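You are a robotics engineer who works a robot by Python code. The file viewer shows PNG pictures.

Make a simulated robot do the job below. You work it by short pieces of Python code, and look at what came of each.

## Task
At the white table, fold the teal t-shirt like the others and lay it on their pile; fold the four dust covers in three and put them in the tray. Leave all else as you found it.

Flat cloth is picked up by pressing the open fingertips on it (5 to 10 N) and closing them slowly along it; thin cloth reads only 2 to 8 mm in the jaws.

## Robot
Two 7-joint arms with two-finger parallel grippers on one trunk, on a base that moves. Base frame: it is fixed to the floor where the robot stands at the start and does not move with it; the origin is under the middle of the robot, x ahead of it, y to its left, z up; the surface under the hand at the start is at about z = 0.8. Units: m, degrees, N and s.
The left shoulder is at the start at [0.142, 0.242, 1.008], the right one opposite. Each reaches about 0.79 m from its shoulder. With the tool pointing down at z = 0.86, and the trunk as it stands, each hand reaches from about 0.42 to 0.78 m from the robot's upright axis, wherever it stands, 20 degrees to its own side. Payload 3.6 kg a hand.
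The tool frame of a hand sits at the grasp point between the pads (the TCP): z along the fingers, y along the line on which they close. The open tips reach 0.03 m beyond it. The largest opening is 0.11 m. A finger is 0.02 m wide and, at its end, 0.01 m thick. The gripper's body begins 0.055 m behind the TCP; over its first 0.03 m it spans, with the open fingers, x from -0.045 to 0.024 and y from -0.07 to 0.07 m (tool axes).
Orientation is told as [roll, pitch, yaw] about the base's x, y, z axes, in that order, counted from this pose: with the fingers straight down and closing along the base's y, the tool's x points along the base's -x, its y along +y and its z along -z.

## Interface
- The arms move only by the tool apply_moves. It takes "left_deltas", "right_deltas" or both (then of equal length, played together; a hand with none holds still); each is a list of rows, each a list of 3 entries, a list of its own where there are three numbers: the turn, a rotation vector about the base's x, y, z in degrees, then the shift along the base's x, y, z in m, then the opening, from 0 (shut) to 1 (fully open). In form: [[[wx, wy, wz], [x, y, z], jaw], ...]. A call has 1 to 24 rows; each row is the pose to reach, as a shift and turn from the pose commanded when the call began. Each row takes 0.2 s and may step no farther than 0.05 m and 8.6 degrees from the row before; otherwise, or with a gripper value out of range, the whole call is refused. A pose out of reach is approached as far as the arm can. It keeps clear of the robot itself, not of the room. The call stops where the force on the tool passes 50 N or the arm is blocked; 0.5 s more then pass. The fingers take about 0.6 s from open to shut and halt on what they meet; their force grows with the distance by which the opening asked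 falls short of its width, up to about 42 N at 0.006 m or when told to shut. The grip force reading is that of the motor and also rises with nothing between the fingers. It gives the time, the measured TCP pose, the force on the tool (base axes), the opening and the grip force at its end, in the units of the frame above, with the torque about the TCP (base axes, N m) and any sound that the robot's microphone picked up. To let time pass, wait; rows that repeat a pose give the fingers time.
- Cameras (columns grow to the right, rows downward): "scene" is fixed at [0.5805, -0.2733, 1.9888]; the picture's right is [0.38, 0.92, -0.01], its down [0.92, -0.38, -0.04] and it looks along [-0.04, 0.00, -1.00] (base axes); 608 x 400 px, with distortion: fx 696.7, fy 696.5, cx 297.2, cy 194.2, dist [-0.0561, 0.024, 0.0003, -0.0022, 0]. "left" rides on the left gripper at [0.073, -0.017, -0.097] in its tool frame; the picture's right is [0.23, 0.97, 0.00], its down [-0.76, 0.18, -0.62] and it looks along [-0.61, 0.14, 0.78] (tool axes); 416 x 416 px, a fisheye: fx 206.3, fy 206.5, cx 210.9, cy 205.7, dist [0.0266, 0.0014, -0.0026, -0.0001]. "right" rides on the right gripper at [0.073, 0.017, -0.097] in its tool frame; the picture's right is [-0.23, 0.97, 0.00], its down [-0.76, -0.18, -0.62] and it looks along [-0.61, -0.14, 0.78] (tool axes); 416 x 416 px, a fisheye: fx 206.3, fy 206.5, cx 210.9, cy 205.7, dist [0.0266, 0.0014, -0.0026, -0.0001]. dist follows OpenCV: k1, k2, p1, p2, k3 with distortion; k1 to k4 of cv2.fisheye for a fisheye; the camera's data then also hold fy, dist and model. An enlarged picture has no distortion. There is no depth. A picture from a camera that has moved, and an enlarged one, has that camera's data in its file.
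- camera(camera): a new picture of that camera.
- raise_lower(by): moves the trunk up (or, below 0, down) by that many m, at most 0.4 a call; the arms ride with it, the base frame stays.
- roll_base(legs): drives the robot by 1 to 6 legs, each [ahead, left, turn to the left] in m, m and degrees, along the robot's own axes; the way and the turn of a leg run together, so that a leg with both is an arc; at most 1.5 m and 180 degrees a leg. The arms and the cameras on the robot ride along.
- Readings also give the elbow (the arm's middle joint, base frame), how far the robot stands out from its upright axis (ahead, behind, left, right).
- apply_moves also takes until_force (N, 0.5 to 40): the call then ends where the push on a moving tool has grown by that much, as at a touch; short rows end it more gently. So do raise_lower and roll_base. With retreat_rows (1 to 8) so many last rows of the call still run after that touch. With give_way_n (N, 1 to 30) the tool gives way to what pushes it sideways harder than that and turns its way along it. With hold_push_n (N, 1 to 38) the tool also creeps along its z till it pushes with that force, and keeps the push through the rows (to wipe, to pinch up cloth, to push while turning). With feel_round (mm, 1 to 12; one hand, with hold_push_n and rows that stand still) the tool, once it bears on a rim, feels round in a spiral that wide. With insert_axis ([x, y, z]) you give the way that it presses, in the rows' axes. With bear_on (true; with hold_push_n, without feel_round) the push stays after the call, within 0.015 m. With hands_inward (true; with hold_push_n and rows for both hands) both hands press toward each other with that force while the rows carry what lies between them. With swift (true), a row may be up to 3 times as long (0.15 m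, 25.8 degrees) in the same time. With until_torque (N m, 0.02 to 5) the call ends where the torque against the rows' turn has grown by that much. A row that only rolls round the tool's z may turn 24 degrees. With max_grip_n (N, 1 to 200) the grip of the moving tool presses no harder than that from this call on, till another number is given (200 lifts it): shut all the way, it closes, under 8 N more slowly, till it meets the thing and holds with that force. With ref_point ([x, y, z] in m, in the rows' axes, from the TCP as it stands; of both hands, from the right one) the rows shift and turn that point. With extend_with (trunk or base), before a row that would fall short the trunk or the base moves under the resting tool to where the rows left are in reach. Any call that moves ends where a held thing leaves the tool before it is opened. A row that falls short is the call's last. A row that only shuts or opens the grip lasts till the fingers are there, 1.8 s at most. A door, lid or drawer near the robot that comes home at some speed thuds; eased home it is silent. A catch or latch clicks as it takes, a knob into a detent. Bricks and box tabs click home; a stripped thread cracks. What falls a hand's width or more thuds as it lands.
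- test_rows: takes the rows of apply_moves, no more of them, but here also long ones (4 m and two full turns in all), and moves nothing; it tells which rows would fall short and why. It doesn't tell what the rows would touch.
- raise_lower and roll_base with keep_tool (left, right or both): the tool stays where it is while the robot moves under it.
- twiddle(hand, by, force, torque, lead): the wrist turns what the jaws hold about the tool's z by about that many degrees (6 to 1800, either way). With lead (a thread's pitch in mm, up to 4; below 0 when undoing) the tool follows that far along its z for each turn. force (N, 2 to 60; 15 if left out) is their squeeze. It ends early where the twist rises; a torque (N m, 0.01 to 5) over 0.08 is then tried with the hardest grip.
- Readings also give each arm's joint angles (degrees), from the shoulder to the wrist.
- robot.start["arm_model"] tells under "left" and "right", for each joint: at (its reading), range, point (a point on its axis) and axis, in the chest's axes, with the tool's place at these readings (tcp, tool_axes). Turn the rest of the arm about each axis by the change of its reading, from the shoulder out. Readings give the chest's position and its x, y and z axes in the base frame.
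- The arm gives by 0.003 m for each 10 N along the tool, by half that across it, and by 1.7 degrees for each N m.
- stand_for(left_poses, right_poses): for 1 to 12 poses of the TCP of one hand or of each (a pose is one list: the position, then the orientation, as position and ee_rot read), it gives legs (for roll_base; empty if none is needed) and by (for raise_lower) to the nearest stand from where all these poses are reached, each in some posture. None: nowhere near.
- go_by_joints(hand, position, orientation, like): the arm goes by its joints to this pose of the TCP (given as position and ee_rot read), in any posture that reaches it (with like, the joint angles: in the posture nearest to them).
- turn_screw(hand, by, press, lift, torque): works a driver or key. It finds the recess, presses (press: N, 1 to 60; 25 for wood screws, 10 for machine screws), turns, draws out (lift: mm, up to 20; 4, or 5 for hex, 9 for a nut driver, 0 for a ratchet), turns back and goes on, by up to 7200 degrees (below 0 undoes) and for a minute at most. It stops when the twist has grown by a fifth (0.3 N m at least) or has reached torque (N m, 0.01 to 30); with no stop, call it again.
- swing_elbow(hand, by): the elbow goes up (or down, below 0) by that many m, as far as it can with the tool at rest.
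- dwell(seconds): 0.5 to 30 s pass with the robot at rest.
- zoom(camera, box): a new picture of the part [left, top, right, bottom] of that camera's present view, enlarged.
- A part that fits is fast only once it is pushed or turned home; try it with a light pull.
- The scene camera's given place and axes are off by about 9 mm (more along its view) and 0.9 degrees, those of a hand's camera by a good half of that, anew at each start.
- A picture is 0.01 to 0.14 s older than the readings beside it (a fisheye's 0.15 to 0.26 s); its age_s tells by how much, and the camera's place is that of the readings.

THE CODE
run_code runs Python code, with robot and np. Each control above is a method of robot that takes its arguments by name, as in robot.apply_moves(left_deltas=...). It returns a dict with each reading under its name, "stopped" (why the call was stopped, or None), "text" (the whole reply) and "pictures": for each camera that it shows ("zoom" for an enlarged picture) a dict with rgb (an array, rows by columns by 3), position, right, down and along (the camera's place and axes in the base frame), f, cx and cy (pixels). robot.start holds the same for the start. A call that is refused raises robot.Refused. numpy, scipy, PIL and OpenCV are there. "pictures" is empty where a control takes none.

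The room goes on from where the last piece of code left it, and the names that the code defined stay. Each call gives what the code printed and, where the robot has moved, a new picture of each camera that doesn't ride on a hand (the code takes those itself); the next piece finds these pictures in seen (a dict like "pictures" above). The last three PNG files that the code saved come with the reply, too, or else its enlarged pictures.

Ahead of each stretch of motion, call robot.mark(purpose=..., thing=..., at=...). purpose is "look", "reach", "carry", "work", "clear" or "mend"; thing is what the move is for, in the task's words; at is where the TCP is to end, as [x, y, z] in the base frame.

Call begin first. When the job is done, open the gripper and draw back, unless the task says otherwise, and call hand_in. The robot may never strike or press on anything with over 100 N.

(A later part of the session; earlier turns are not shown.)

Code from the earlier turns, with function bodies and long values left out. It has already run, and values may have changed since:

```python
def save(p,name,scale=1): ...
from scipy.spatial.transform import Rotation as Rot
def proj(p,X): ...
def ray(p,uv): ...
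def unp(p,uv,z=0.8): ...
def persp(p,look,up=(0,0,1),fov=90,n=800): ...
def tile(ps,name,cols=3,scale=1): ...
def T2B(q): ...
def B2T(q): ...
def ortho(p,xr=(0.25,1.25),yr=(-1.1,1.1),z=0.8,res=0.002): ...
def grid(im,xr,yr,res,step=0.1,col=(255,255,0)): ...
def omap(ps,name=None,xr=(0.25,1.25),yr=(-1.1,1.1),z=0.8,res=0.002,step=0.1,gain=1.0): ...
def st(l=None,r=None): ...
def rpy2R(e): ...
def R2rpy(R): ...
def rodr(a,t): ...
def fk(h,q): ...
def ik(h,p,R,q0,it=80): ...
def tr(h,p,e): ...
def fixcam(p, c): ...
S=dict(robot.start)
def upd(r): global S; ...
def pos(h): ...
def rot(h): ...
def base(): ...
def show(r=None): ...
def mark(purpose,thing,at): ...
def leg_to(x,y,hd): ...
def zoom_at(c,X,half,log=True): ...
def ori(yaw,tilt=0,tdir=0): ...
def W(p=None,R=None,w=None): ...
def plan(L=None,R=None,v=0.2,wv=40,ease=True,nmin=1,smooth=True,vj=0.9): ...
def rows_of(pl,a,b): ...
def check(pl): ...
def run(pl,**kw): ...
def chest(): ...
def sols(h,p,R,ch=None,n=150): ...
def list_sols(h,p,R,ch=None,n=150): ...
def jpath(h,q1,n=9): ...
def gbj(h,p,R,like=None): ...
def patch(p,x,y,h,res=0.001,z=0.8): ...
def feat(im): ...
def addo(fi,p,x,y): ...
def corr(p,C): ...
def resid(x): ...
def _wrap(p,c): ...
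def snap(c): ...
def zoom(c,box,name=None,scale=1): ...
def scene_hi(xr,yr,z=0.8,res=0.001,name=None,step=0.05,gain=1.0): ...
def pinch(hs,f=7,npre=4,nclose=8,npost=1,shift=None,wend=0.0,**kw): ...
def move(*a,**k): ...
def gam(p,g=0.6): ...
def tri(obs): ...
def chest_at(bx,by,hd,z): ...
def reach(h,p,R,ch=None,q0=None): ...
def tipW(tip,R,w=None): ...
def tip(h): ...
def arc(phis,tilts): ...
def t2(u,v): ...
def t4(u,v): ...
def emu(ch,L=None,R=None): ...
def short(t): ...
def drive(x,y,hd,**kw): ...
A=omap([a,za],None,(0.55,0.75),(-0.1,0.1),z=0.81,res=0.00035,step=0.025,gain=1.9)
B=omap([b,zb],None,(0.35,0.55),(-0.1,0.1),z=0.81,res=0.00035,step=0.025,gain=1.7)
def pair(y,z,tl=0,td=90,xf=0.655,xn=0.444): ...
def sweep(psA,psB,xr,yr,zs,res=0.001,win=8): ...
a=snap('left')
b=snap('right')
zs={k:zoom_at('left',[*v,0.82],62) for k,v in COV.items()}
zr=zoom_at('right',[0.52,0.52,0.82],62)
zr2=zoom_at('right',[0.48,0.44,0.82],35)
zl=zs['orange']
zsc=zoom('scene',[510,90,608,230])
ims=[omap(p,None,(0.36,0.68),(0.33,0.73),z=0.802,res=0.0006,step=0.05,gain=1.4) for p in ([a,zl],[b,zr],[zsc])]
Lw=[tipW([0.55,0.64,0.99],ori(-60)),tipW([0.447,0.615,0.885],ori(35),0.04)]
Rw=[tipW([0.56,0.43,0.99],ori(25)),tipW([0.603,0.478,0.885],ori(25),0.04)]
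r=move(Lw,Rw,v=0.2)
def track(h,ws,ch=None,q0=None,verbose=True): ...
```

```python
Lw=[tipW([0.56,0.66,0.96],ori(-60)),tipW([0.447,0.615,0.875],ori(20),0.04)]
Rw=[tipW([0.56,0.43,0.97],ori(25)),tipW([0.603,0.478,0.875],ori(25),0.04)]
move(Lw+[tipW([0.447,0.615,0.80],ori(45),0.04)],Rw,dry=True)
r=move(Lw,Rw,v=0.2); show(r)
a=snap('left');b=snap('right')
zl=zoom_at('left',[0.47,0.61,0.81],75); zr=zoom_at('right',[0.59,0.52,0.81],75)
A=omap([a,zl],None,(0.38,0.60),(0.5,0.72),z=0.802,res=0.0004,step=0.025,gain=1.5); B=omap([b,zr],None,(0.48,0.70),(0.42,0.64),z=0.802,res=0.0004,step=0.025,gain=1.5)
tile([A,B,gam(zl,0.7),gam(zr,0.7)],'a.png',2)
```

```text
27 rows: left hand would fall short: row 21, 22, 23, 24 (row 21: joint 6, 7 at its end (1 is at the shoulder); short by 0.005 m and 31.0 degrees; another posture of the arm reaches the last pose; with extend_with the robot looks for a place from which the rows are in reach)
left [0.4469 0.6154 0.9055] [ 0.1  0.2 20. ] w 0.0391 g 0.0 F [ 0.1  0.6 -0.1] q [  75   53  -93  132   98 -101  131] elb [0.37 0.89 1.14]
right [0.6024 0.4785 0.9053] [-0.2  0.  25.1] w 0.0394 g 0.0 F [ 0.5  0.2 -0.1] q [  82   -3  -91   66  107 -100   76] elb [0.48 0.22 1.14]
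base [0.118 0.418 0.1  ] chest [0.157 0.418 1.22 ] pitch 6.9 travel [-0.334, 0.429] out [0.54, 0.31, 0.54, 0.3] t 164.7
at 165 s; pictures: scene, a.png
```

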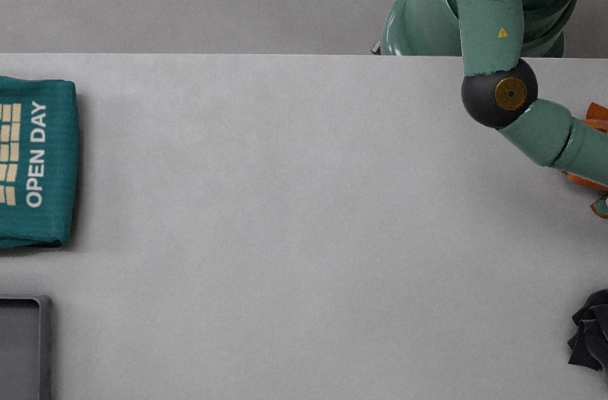

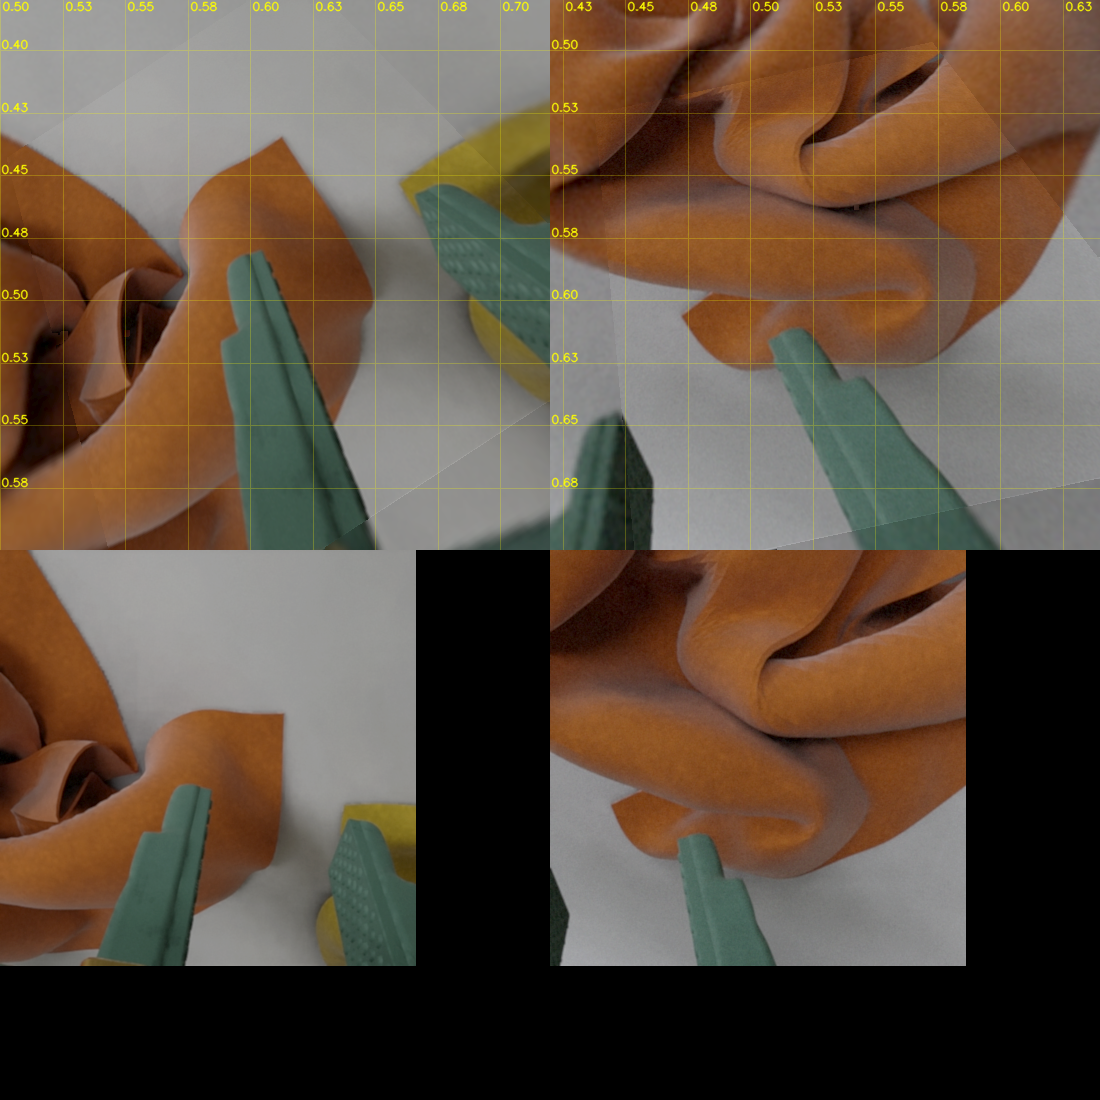

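```python
def rows_of(pl,a,b):
    kw={}
    for h,(p,r,j) in pl.items():
        p0,r0=pos(h),rot(h); prev=np.zeros(3); rows=[]
        for i in range(a,b):
            v=Rot.from_matrix(r[i]@r0.T).as_rotvec(degrees=True); n=np.linalg.norm(v)
            if n>90:
                v2=v*(n-360)/n
                if np.linalg.norm(v2-prev)<np.linalg.norm(v-prev): v=v2
            prev=v; rows.append([[float(x) for x in T2B(v)],[float(x) for x in T2B(p[i]-p0)],float(np.clip(j[i],0,1))])
        kw[h+'_deltas']=rows
    return kw
def u2(a): return np.array([np.cos(np.radians(a)),np.sin(np.radians(a)),0])
def egrasp(c,e,n,w,along=0.015,out=0.005,z=0.806):
    p=np.array([c[0],c[1],0])+u2(e)*along+u2(n)*(w/2-out); p[2]=z; return p
gB=egrasp((0.435,0.613),30,-60,0.034); gC=egrasp((0.607,0.473),45,135,0.028,along=0.014); print(gB,gC)
mark('reach','orange dust cover',gB+[0,0,0.026])
r=move([tipW(gB+[0,0,0.04],ori(30),0.034),tipW(gB)*1 if False else tipW(gB,ori(30))],[tipW(gC+[0.004,-0.004,0.04],ori(45),0.028),tipW(gC,ori(45))],v=0.1)
mark('work','orange dust cover',gB+[0,0,0.026])
r=pinch(['left','right'],f=7,npre=2,nclose=8,npost=2,shift={'left':u2(-60)*0.006,'right':u2(135)*0.003}); show(r)
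za=zoom('left',[130,100,290,260]);zb=zoom('right',[130,100,290,260])
mark('carry','orange dust cover',[0.53,0.66,1.05])
r=move([tipW([0.455,0.615,0.86],ori(25)),tipW([0.50,0.665,1.0],ori(-30))],[tipW([0.61,0.48,0.86],ori(48)),tipW([0.60,0.45,1.0],ori(70))],v=0.15); show(r)
tile([gam(za),gam(zb),gam(snap('left')),gam(snap('right'))],'a.png',2,1.4)
```

```text
[0.45399038 0.6101077  0.806     ] [0.61053553 0.48926346 0.806     ]
left [0.4561 0.6054 0.832 ] [-0.2 -0.3 29.9] w 0.0019 g 42.0 F [-0.7  0.8  6.5] q [ 66  48 -95 121  85 -93 136] elb [0.37 0.87 1.1 ]
right [0.6093 0.4922 0.837 ] [ 0.3 -0.5 44.8] w 0.0031 g 35.4 F [2.4 0.3 8.3] q [ 73  -9 -90  50  97 -93  45] elb [0.45 0.26 1.1 ]
base [0.118 0.418 0.1  ] chest [0.156 0.418 1.22 ] pitch 6.8 travel [-0.334, 0.429] out [0.55, 0.31, 0.52, 0.3] t 170.5
left [0.5008 0.6651 1.0269] [  0.2   0.4 -29.6] w 0.0019 g 41.6 F [-0.2  0.4 -0.2] q [  90   60  -82  126  127 -115   74] elb [0.36 0.91 1.2 ]
right [0.5991 0.4487 1.0261] [-0.1  0.5 70.1] w 0.0015 g 29.4 F [ 0.6 -0.1 -0.3] q [  92    4  -83   78  123 -118   43] elb [0.49 0.18 1.19]
base [0.118 0.418 0.1  ] chest [0.158 0.418 1.22 ] pitch 6.9 travel [-0.334, 0.429] out [0.54, 0.31, 0.56, 0.3] t 173.6
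at 174 s; pictures: scene, a.png
```

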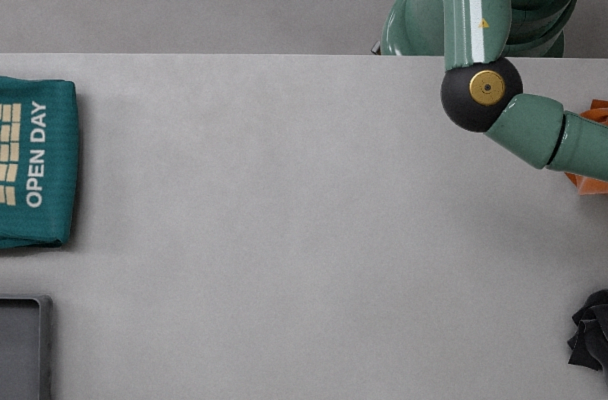

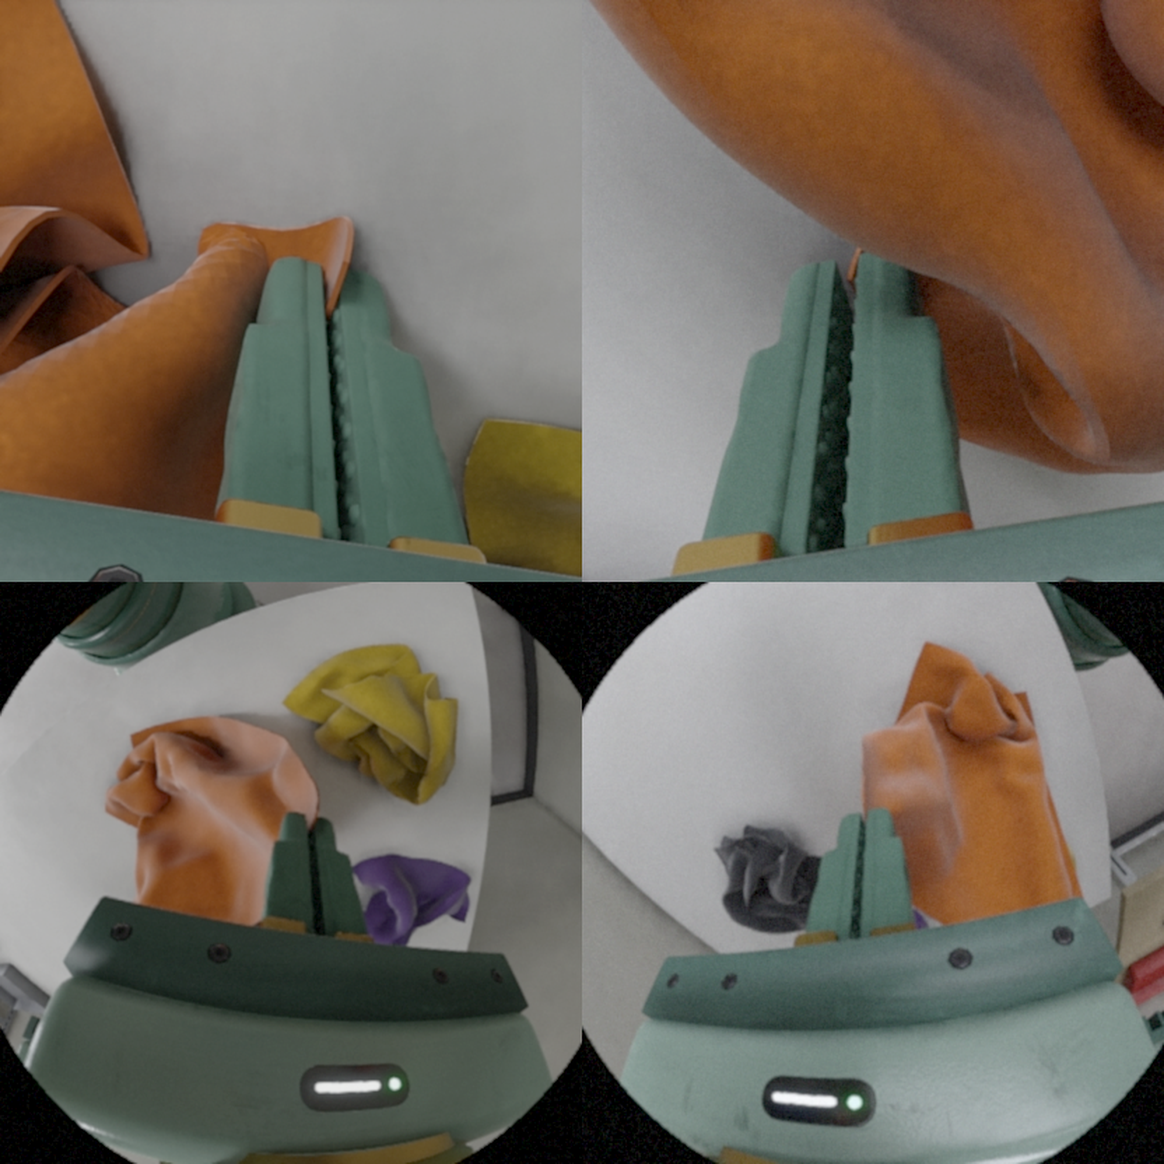

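```python
def two(x,yc,sep,z,tl,td=0,dx=0): return tipW([x+dx,yc+sep/2,z],ori(-90,tl,td)),tipW([x-dx,yc-sep/2,z],ori(90,tl,td))
mark('carry','orange dust cover',[0.66,0.12,1.38])
L1,R1=two(0.68,0.42,0.26,1.36,45)
r=move([tipW([0.58,0.61,1.17],ori(-70,20)),L1],[tipW([0.62,0.36,1.17],ori(85,20)),R1],v=0.2); show(r)
a=snap('left');b=snap('right'); tile([gam(a),gam(b)],'a.png',2,1.4)
```

```text
left [0.6593 0.5501 1.3808] [ 44.6   0.2 -90.5] w 0.0019 g 41.7 F [-0.2 -0.1 -0.4] q [ 116   23  -58   88  118 -139   17] elb [0.45 0.76 1.33]
right [0.6593 0.2906 1.3814] [-44.8   0.1  90.1] w 0.0015 g 29.9 F [ 1.  -0.3 -0.3] q [ 119   24  -63   88  118 -134   16] elb [0.44 0.07 1.34]
base [0.118 0.418 0.1  ] chest [0.157 0.418 1.221] pitch 6.8 travel [-0.334, 0.429] out [0.58, 0.31, 0.42, 0.42] t 177.0
at 178 s; pictures: scene, a.png
```

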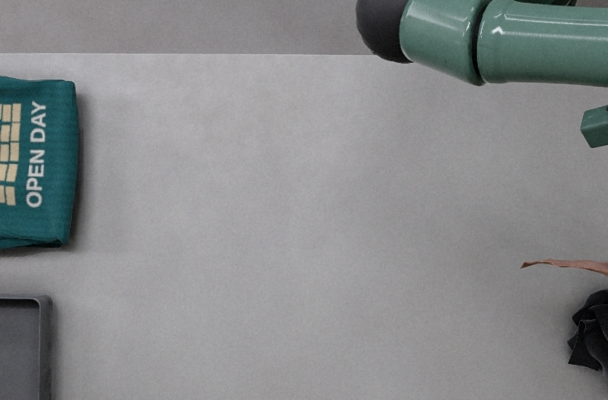

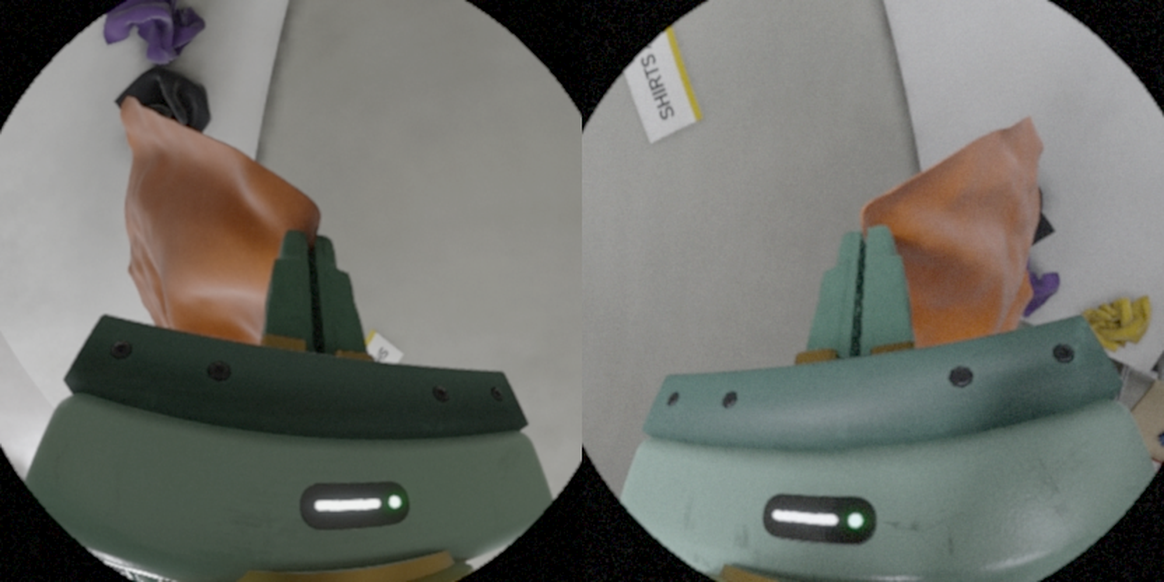

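```python
sc=snap('scene')
print(tri([(sc,(521,267)),(b,((1031-582)/1.4,118/1.4))]))
print(tri([(a,(125/1.4,98/1.4)),(b,((1033-582)/1.4,292/1.4))]))
print(tri([(a,(128/1.4,272/1.4)),(sc,(521,267))]))
tile([gam(zoom('left',[60,50,240,260])),gam(zoom('right',[180,60,360,270]))],'a.png',2,1.5)
```

```text
(array([0.6962, 0.2746, 1.0617]), [0.0016, 0.0016])
(array([0.689 , 0.5895, 1.0123]), [0.0067, 0.0067])
(array([0.6879, 0.2926, 0.9926]), [0.012, 0.012])
at 179 s; pictures: a.png
```

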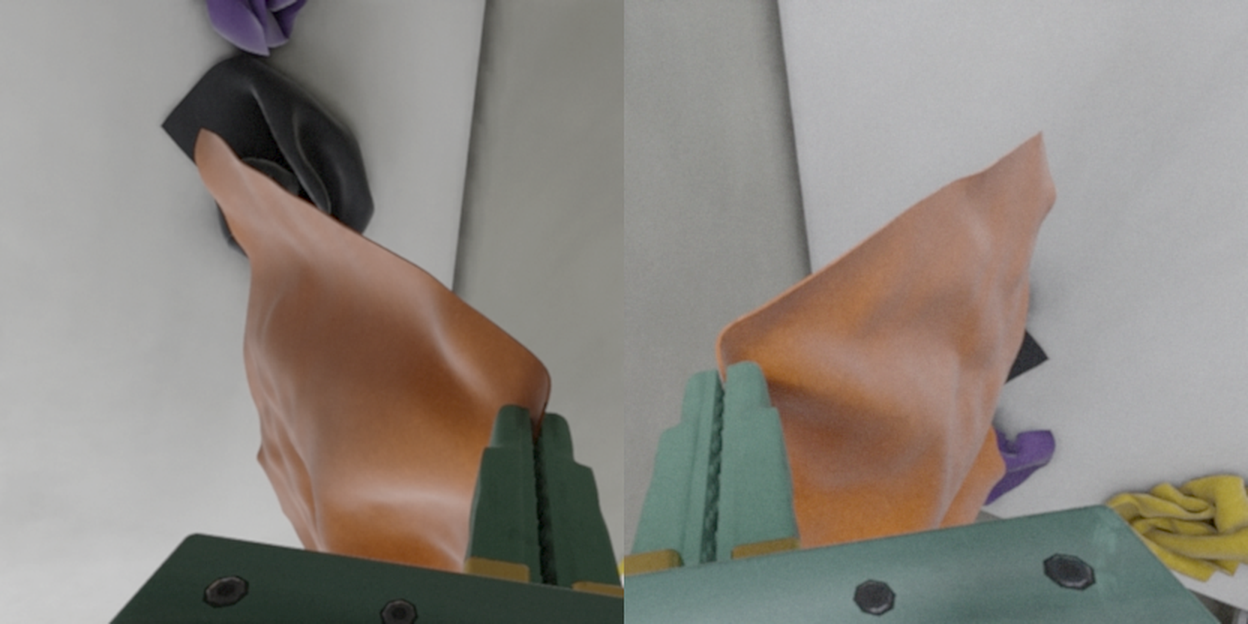

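```python
mark('carry','orange dust cover',[0.68,0.13,1.38])
r=drive(0.14,0.0,0); show(r)
zs_=zoom('scene',[100,140,520,340]); save(gam(zs_,0.8),'a.png',2)
```

```text
left [0.6808 0.1193 1.3804] [ 44.6   0.2 -90.9] w 0.0019 g 41.6 F [-0.   0.1 -0.1] q [ 116   24  -59   88  118 -139   17] elb [0.47 0.33 1.33]
right [ 0.6788 -0.1401  1.3815] [-44.8   0.1  89.8] w 0.0015 g 29.5 F [ 0.8 -0.4 -0.2] q [ 119   24  -63   88  118 -133   16] elb [ 0.46 -0.36  1.34]
base [ 0.134 -0.009 -0.4  ] chest [ 0.179 -0.01   1.221] pitch 6.8 travel [-0.334, 0.429] out [0.58, 0.31, 0.42, 0.42] t 182.0
at 182 s; pictures: scene, a.png
```

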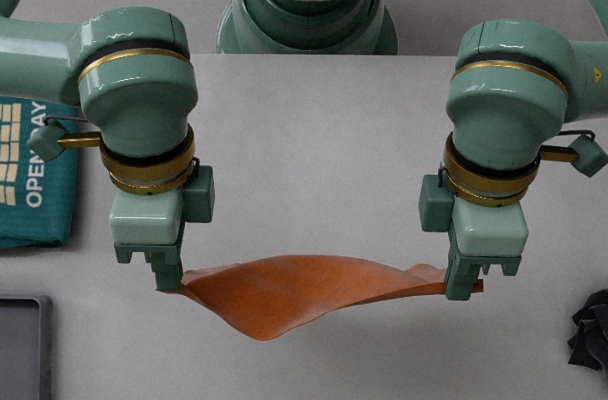

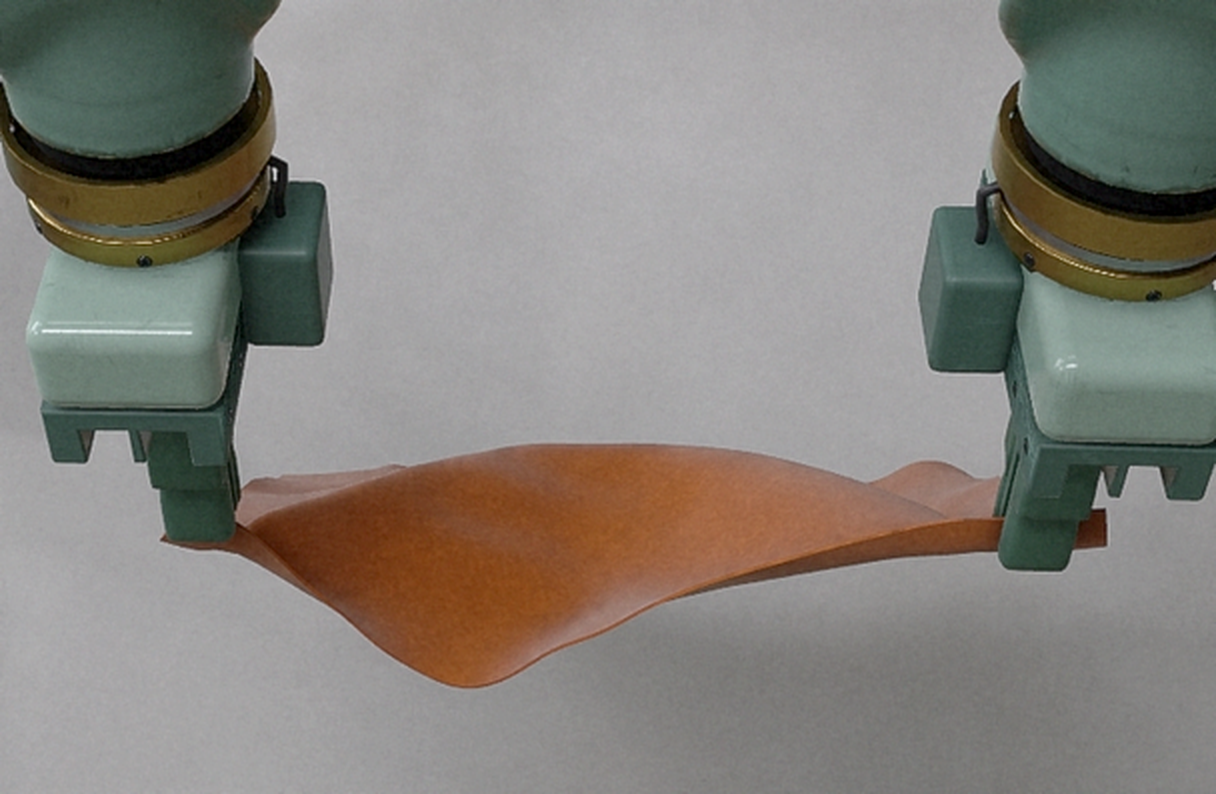

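```python
mark('work','orange dust cover',[0.77,0.133,1.21])
L1,R1=two(0.775,-0.01,0.286,1.185,40)
r=move([L1],[R1],v=0.15); show(r)
a=snap('left');b=snap('right')
zs_=zoom('scene',[130,200,490,400]); tile([gam(zs_,0.8),gam(a),gam(b)],'a.png',2,1.2)
```

```text
left [0.7558 0.1328 1.2083] [ 40.2  -0.2 -89.7] w 0.0019 g 41.8 F [-0.2  0.3 -0.4] q [  91   25  -56   90   91 -122    2] elb [0.49 0.34 1.2 ]
right [ 0.755  -0.1535  1.2075] [-40.3  -0.1  89.9] w 0.0015 g 29.2 F [ 1.  -0.2  0. ] q [  94   26  -61   90   92 -117    2] elb [ 0.49 -0.37  1.22]
base [ 0.134 -0.009 -0.4  ] chest [ 0.179 -0.01   1.221] pitch 6.8 travel [-0.334, 0.429] out [0.65, 0.31, 0.43, 0.43] t 185.0
at 186 s; pictures: scene, a.png
```

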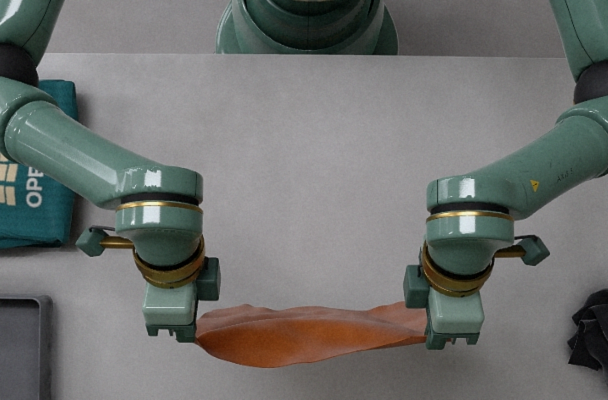

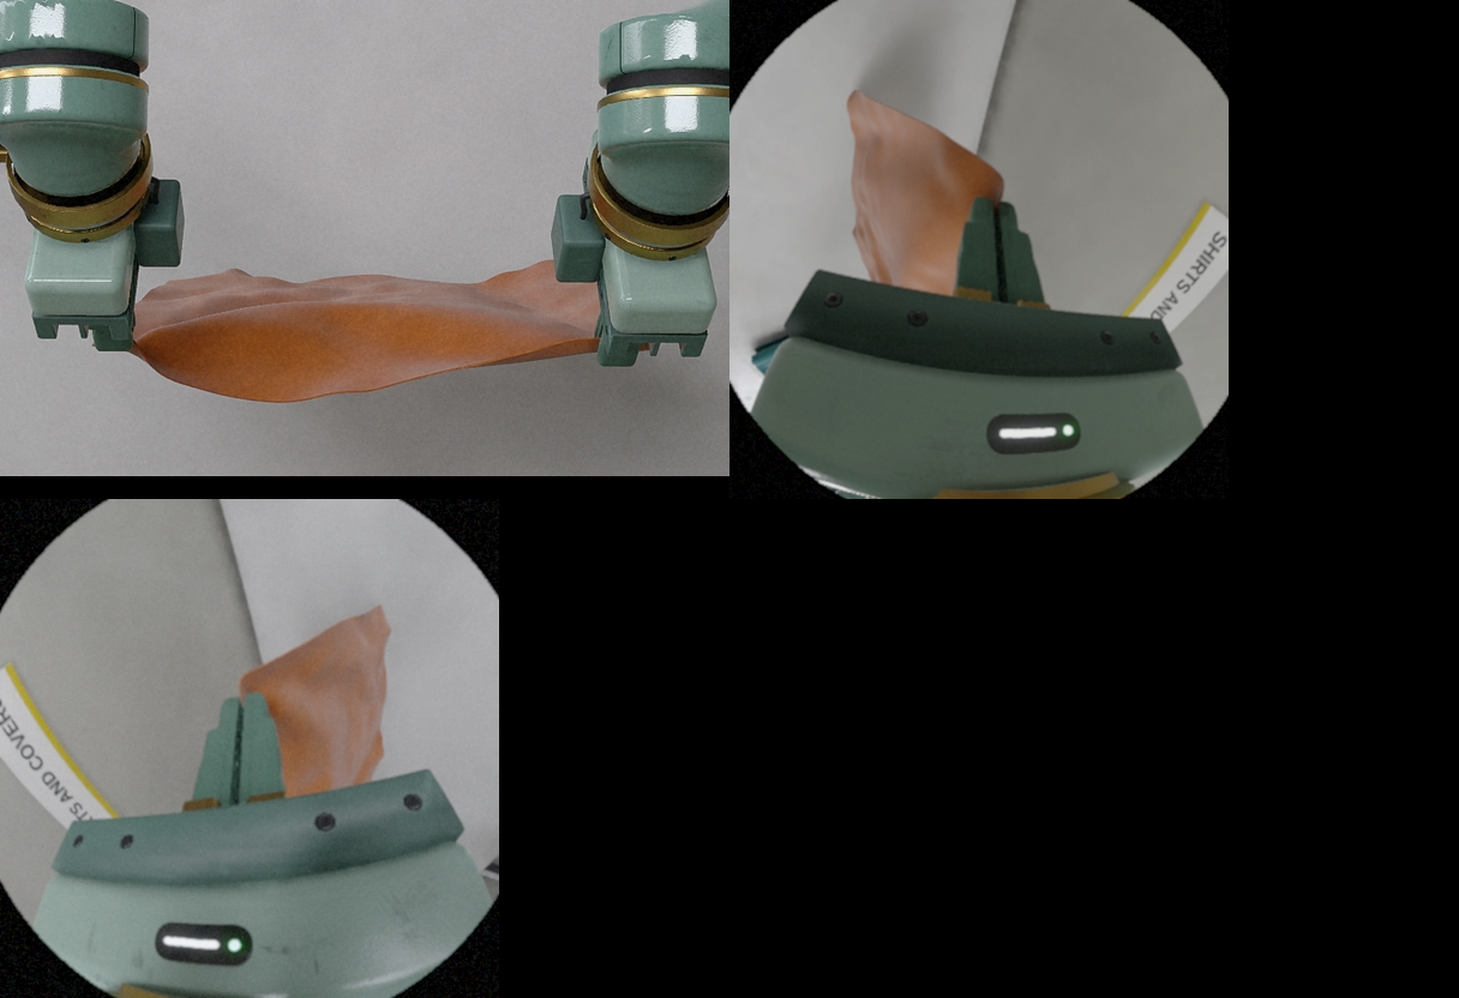

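```python
seq=[(0.795,1.14,40,0.292),(0.70,1.075,38,0.295),(0.58,0.97,32,0.295),(0.48,0.865,25,0.295),(0.445,0.82,22,0.295)]
ps=[two(x,-0.01,s,z,t) for x,z,t,s in seq]
mark('work','orange dust cover',[0.435,0.137,0.85])
r=move([p[0] for p in ps],[p[1] for p in ps],v=0.2); show(r)
_=scene_hi((0.36,0.86),(-0.3,0.3),res=0.0006,name='b.png',gain=1.3)
tile([gam(snap('left')),gam(snap('right'))],'a.png',2,1.4)
```

```text
left [0.4329 0.137  0.8479] [ 21.9   0.1 -90.3] w 0.0019 g 42.1 F [-0.   0.3  0.1] q [  42   44  -85  138   56 -117   37] elb [0.34 0.43 1.02]
right [ 0.4353 -0.1581  0.8486] [-21.8   0.1  90. ] w 0.0015 g 29.3 F [ 1.  -0.2  0.2] q [  50   44  -92  137   57 -114   40] elb [ 0.36 -0.45  1.04]
base [ 0.134 -0.009 -0.4  ] chest [ 0.178 -0.01   1.221] pitch 6.8 travel [-0.334, 0.429] out [0.33, 0.31, 0.5, 0.5] t 190.5
at 191 s; pictures: scene, b.png, a.png
```

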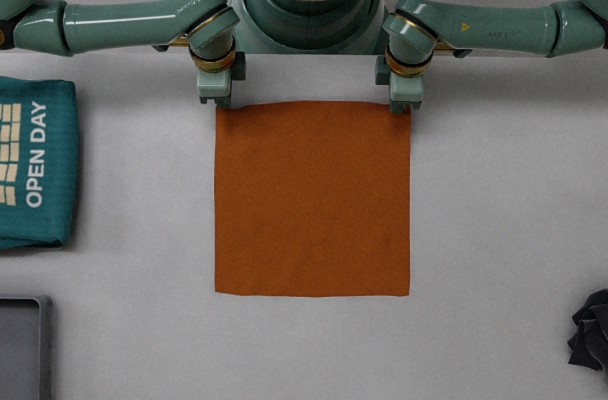

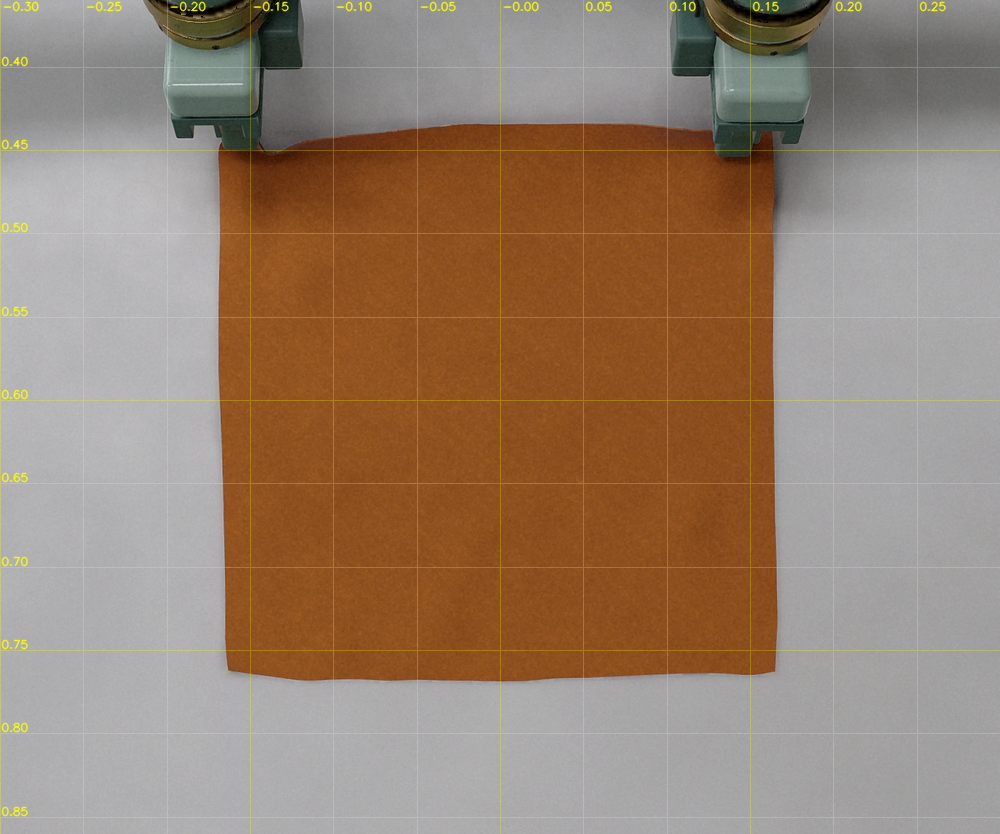

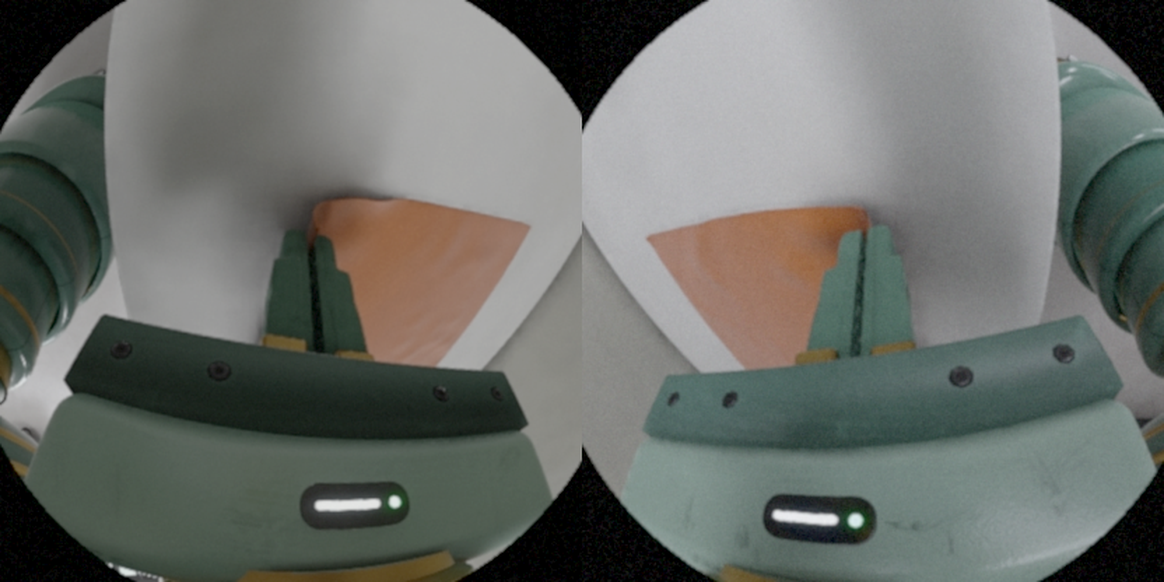

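```python
def twoS(xl,xr,yl,yr,z,tl,w=None):
    td=0 if tl>=0 else 180
    return tipW([xl,yl,z],ori(-90,abs(tl),td),w),tipW([xr,yr,z],ori(90,abs(tl),td),w)
def mv2(ps,**k): return move([p[0] for p in ps],[p[1] for p in ps],**k)
yl,yr=0.137,-0.158
mark('work','orange dust cover',[0.635,0.137,0.842])
ps=[twoS(0.475,0.472,yl,yr,0.865,14),twoS(0.535,0.535,yl,yr,0.89,0),twoS(0.59,0.595,yl,yr,0.865,-14),twoS(0.622,0.63,yl,yr,0.814,-25)]
r=mv2(ps,v=0.15); show(r)
_=scene_hi((0.46,0.86),(-0.25,0.25),res=0.0006,name='a.png',gain=1.3)
mark('clear','orange dust cover',[0.69,0.145,0.89])
ps=[twoS(0.622,0.63,yl,yr,0.817,-25,0.018),twoS(0.66,0.665,yl,yr,0.815,-15),twoS(0.685,0.685,0.147,-0.148,0.855,0,0.032)]
r=mv2(ps,v=0.12,vj=0.5)
_=scene_hi((0.46,0.86),(-0.25,0.25),res=0.0006,name='b.png',gain=1.3)
tile([gam(snap('left')),gam(snap('right'))],'c.png',2,1.4)
```

```text
left [0.6348 0.1375 0.8411] [-24.9  -0.2 -90. ] w 0.0019 g 41.5 F [-0.   0.3  0.1] q [  67   15  -70   54  120 -126   -9] elb [0.47 0.28 1.07]
right [ 0.6422 -0.157   0.8405] [25.  -0.  89.9] w 0.0015 g 29.0 F [0.5 0.6 2.2] q [  70   12  -77   48  122 -122  -14] elb [ 0.48 -0.29  1.09]
base [ 0.134 -0.009 -0.4  ] chest [ 0.179 -0.01   1.221] pitch 6.8 travel [-0.334, 0.429] out [0.64, 0.31, 0.37, 0.35] t 194.0
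at 196 s; pictures: scene, a.png, b.png, c.png
```

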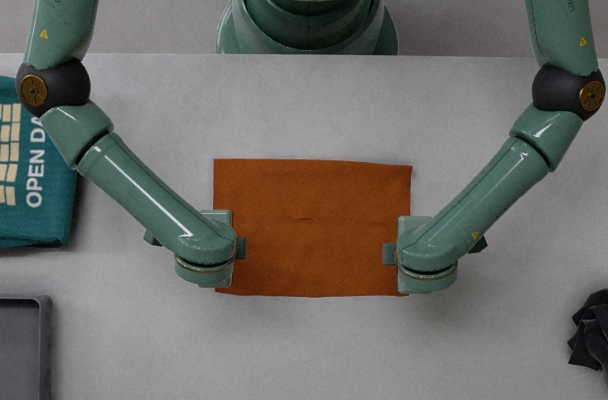

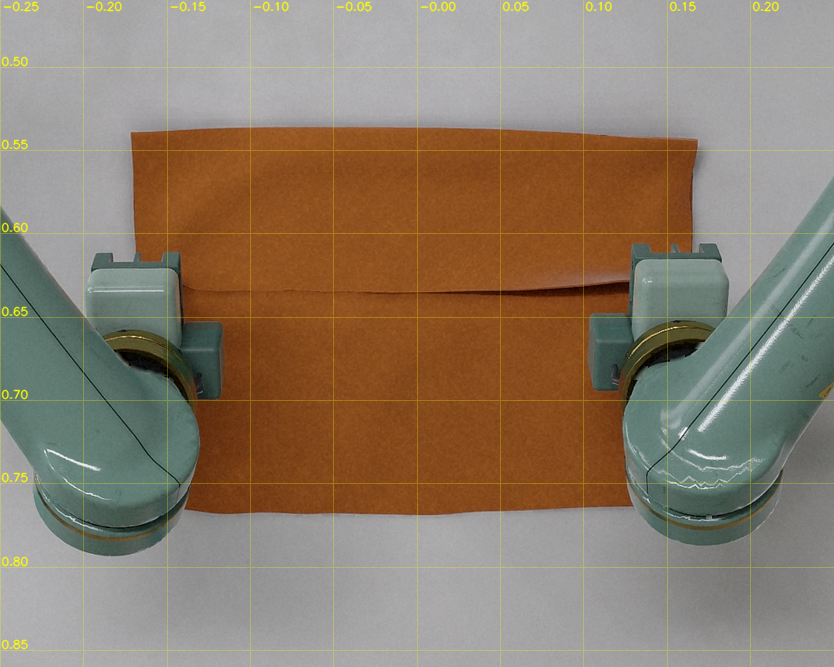

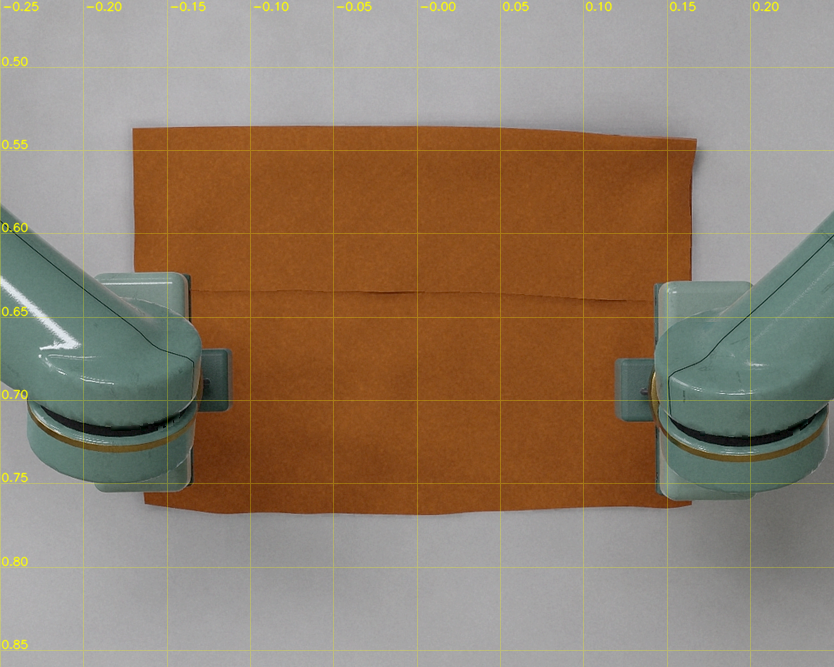

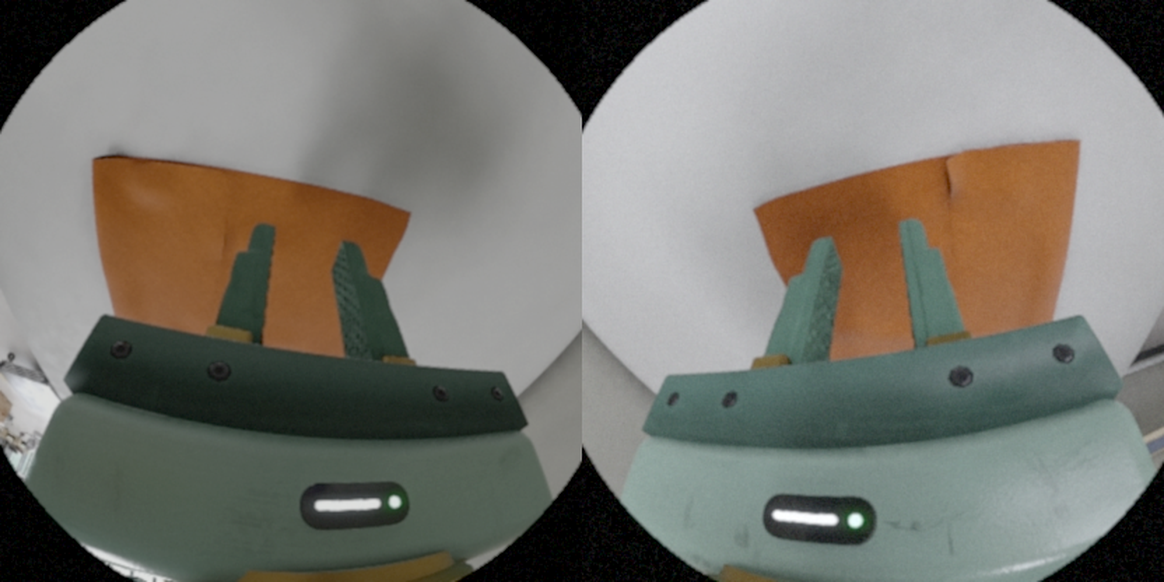

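```python
mark('reach','orange dust cover',[0.753,0.149,0.833])
r=drive(0.20,-0.005,0)
yl,yr=0.149,-0.148
r=mv2([twoS(0.753,0.754,yl,yr,0.83,0),twoS(0.753,0.754,yl,yr,0.805,0)],v=0.1)
mark('work','orange dust cover',[0.555,yl,0.842])
r=pinch(['left','right'],f=7,npre=2,nclose=8,npost=2,shift={'left':[-0.011,0,0],'right':[-0.011,0,0]}); show(r)
za=zoom('left',[130,100,290,260]);zb=zoom('right',[130,100,290,260])
ps=[twoS(0.725,0.725,yl,yr,0.845,0),twoS(0.655,0.655,yl,yr,0.882,10),twoS(0.595,0.595,yl-0.001,yr,0.858,20),twoS(0.563,0.563,yl-0.001,yr,0.817,25)]
r=mv2(ps,v=0.15); show(r)
_=scene_hi((0.46,0.86),(-0.25,0.25),res=0.0006,name='b.png',gain=1.3)
tile([gam(za),gam(zb),gam(snap('left')),gam(snap('right'))],'a.png',2,1.2)
```

```text
left [0.7414 0.1486 0.8314] [  0.5  -0.2 -90.1] w 0.0 g 11.3 F [ 1.6 -0.3  6.9] q [  61   22  -67   71   89 -104  -14] elb [0.51 0.33 1.06]
right [ 0.7423 -0.148   0.8322] [-0.4 -0.2 90. ] w 0.0 g 2.4 F [2.1 0.  6.9] q [ 66  22 -76  70  93 -99 -13] elb [ 0.53 -0.34  1.07]
base [ 0.202 -0.004  0.1  ] chest [ 0.243 -0.006  1.221] pitch 6.8 travel [-0.334, 0.429] out [0.6, 0.33, 0.41, 0.4] t 201.3
left [0.5494 0.1484 0.8406] [ 24.4   0.3 -89.7] w 0.0 g 11.3 F [0.2 0.3 0.4] q [  44   44  -81  130   53 -108   27] elb [0.41 0.43 1.03]
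right [ 0.5489 -0.1484  0.8407] [-24.6   0.1  90.1] w 0.0 g 2.7 F [0.5 0.1 0. ] q [  53   42  -91  130   55 -107   34] elb [ 0.44 -0.44  1.04]
base [ 0.202 -0.004  0.1  ] chest [ 0.244 -0.006  1.221] pitch 6.8 travel [-0.334, 0.429] out [0.38, 0.33, 0.5, 0.49] t 203.7
at 204 s; pictures: scene, b.png, a.png
```

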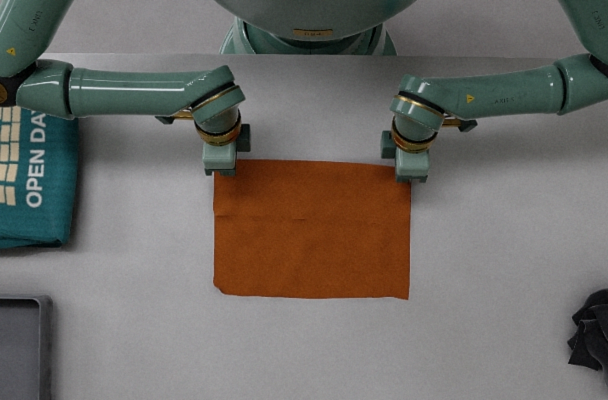

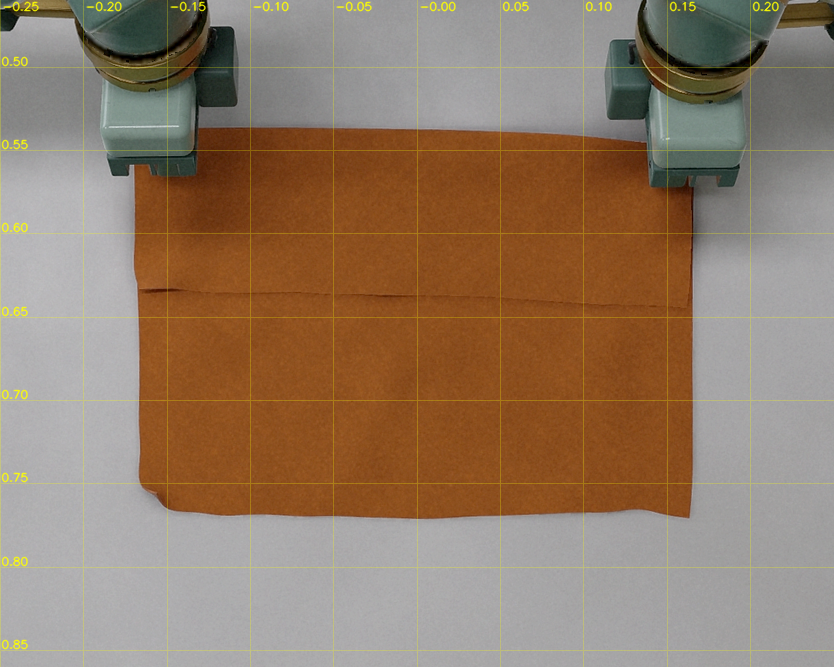

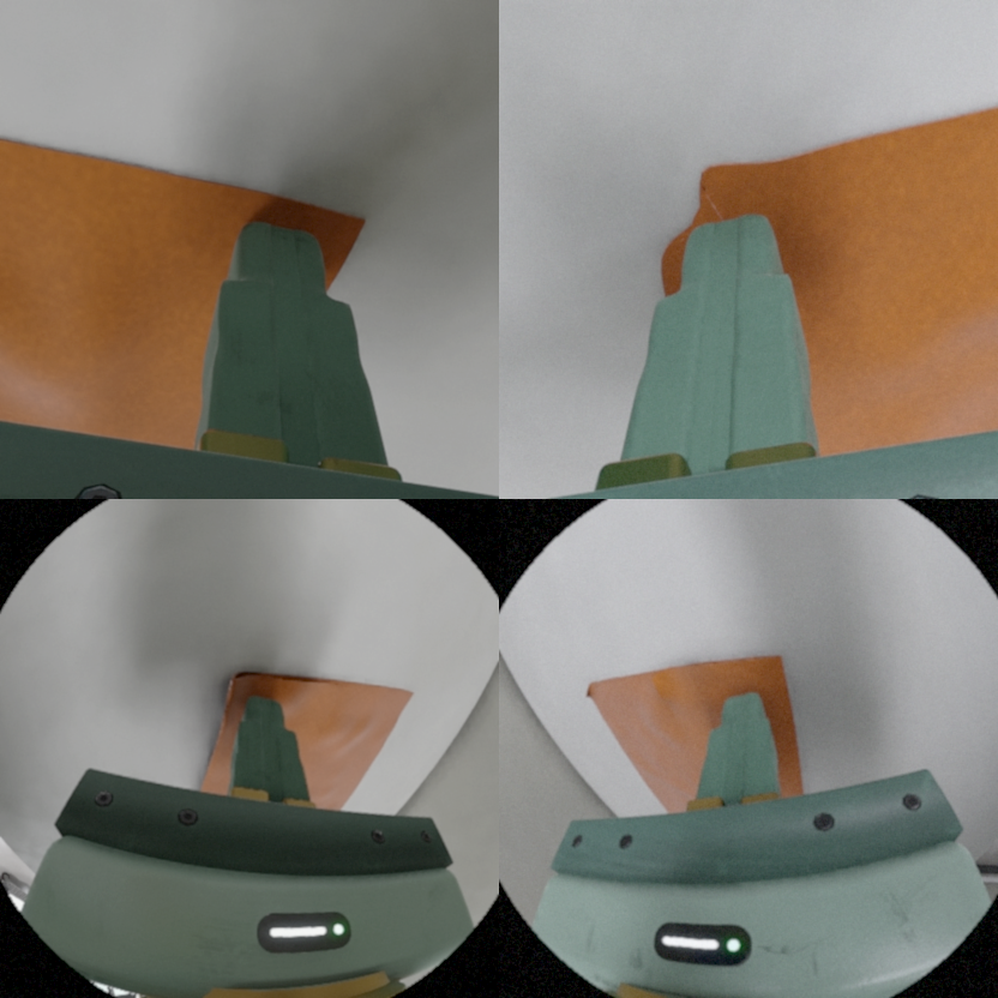

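```python
def held(hs=('left','right'),wmin=0.0009):
    bad=[h for h in hs if S[h+'_width']<wmin]
    if bad: show(); raise RuntimeError('nothing in jaws: '+str(bad))
yl,yr=0.149,-0.153
mark('mend','orange dust cover',[0.555,yl,0.833])
r=mv2([twoS(0.559,0.551,yl,yr,0.835,12,0.04),twoS(0.559,0.551,yl,yr,0.808,6,0.04)],v=0.1,vj=0.6)
mark('work','orange dust cover',[0.57,yl,0.833])
r=pinch(['left','right'],f=7,npre=2,nclose=9,npost=2,shift={'left':[0.013,0,-0.002],'right':[0.013,0,-0.002]}); show(r)
za=zoom('left',[130,100,290,260]);zb=zoom('right',[130,100,290,260]); tile([gam(za),gam(zb)],'a.png',2,1.4)
held()
```

```text
left [0.5683 0.1485 0.832 ] [  6.2  -0.5 -90.1] w 0.0 g 2.2 F [-1.6 -0.4  7.3] q [  50   41  -75  118   80 -107   17] elb [0.44 0.42 1.04]
right [ 0.5603 -0.1515  0.8343] [-6.4 -0.1 90. ] w 0.0071 g 24.2 F [-1.3  0.8  8.8] q [  58   41  -85  120   80 -103   22] elb [ 0.46 -0.43  1.06]
base [ 0.202 -0.004  0.1  ] chest [ 0.243 -0.006  1.221] pitch 6.8 travel [-0.334, 0.429] out [0.42, 0.33, 0.49, 0.48] t 208.2
left [0.5683 0.1485 0.832 ] [  6.2  -0.5 -90.1] w 0.0 g 2.2 F [-1.6 -0.4  7.3] q [  50   41  -75  118   80 -107   17] elb [0.44 0.42 1.04]
right [ 0.5603 -0.1515  0.8343] [-6.4 -0.1 90. ] w 0.0071 g 24.2 F [-1.3  0.8  8.8] q [  58   41  -85  120   80 -103   22] elb [ 0.46 -0.43  1.06]
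base [ 0.202 -0.004  0.1  ] chest [ 0.243 -0.006  1.221] pitch 6.8 travel [-0.334, 0.429] out [0.42, 0.33, 0.49, 0.48] t 208.2
Traceback (most recent call last):
  File "code70", line 11, in <module>
    held()
    ~~~~^^
  File "code70", line 4, in held
    if bad: show(); raise RuntimeError('nothing in jaws: '+str(bad))
                    ^^^^^^^^^^^^^^^^^^^^^^^^^^^^^^^^^^^^^^^^^^^^^^^^
RuntimeError: nothing in jaws: ['left']
at 208 s; pictures: scene, a.png
```

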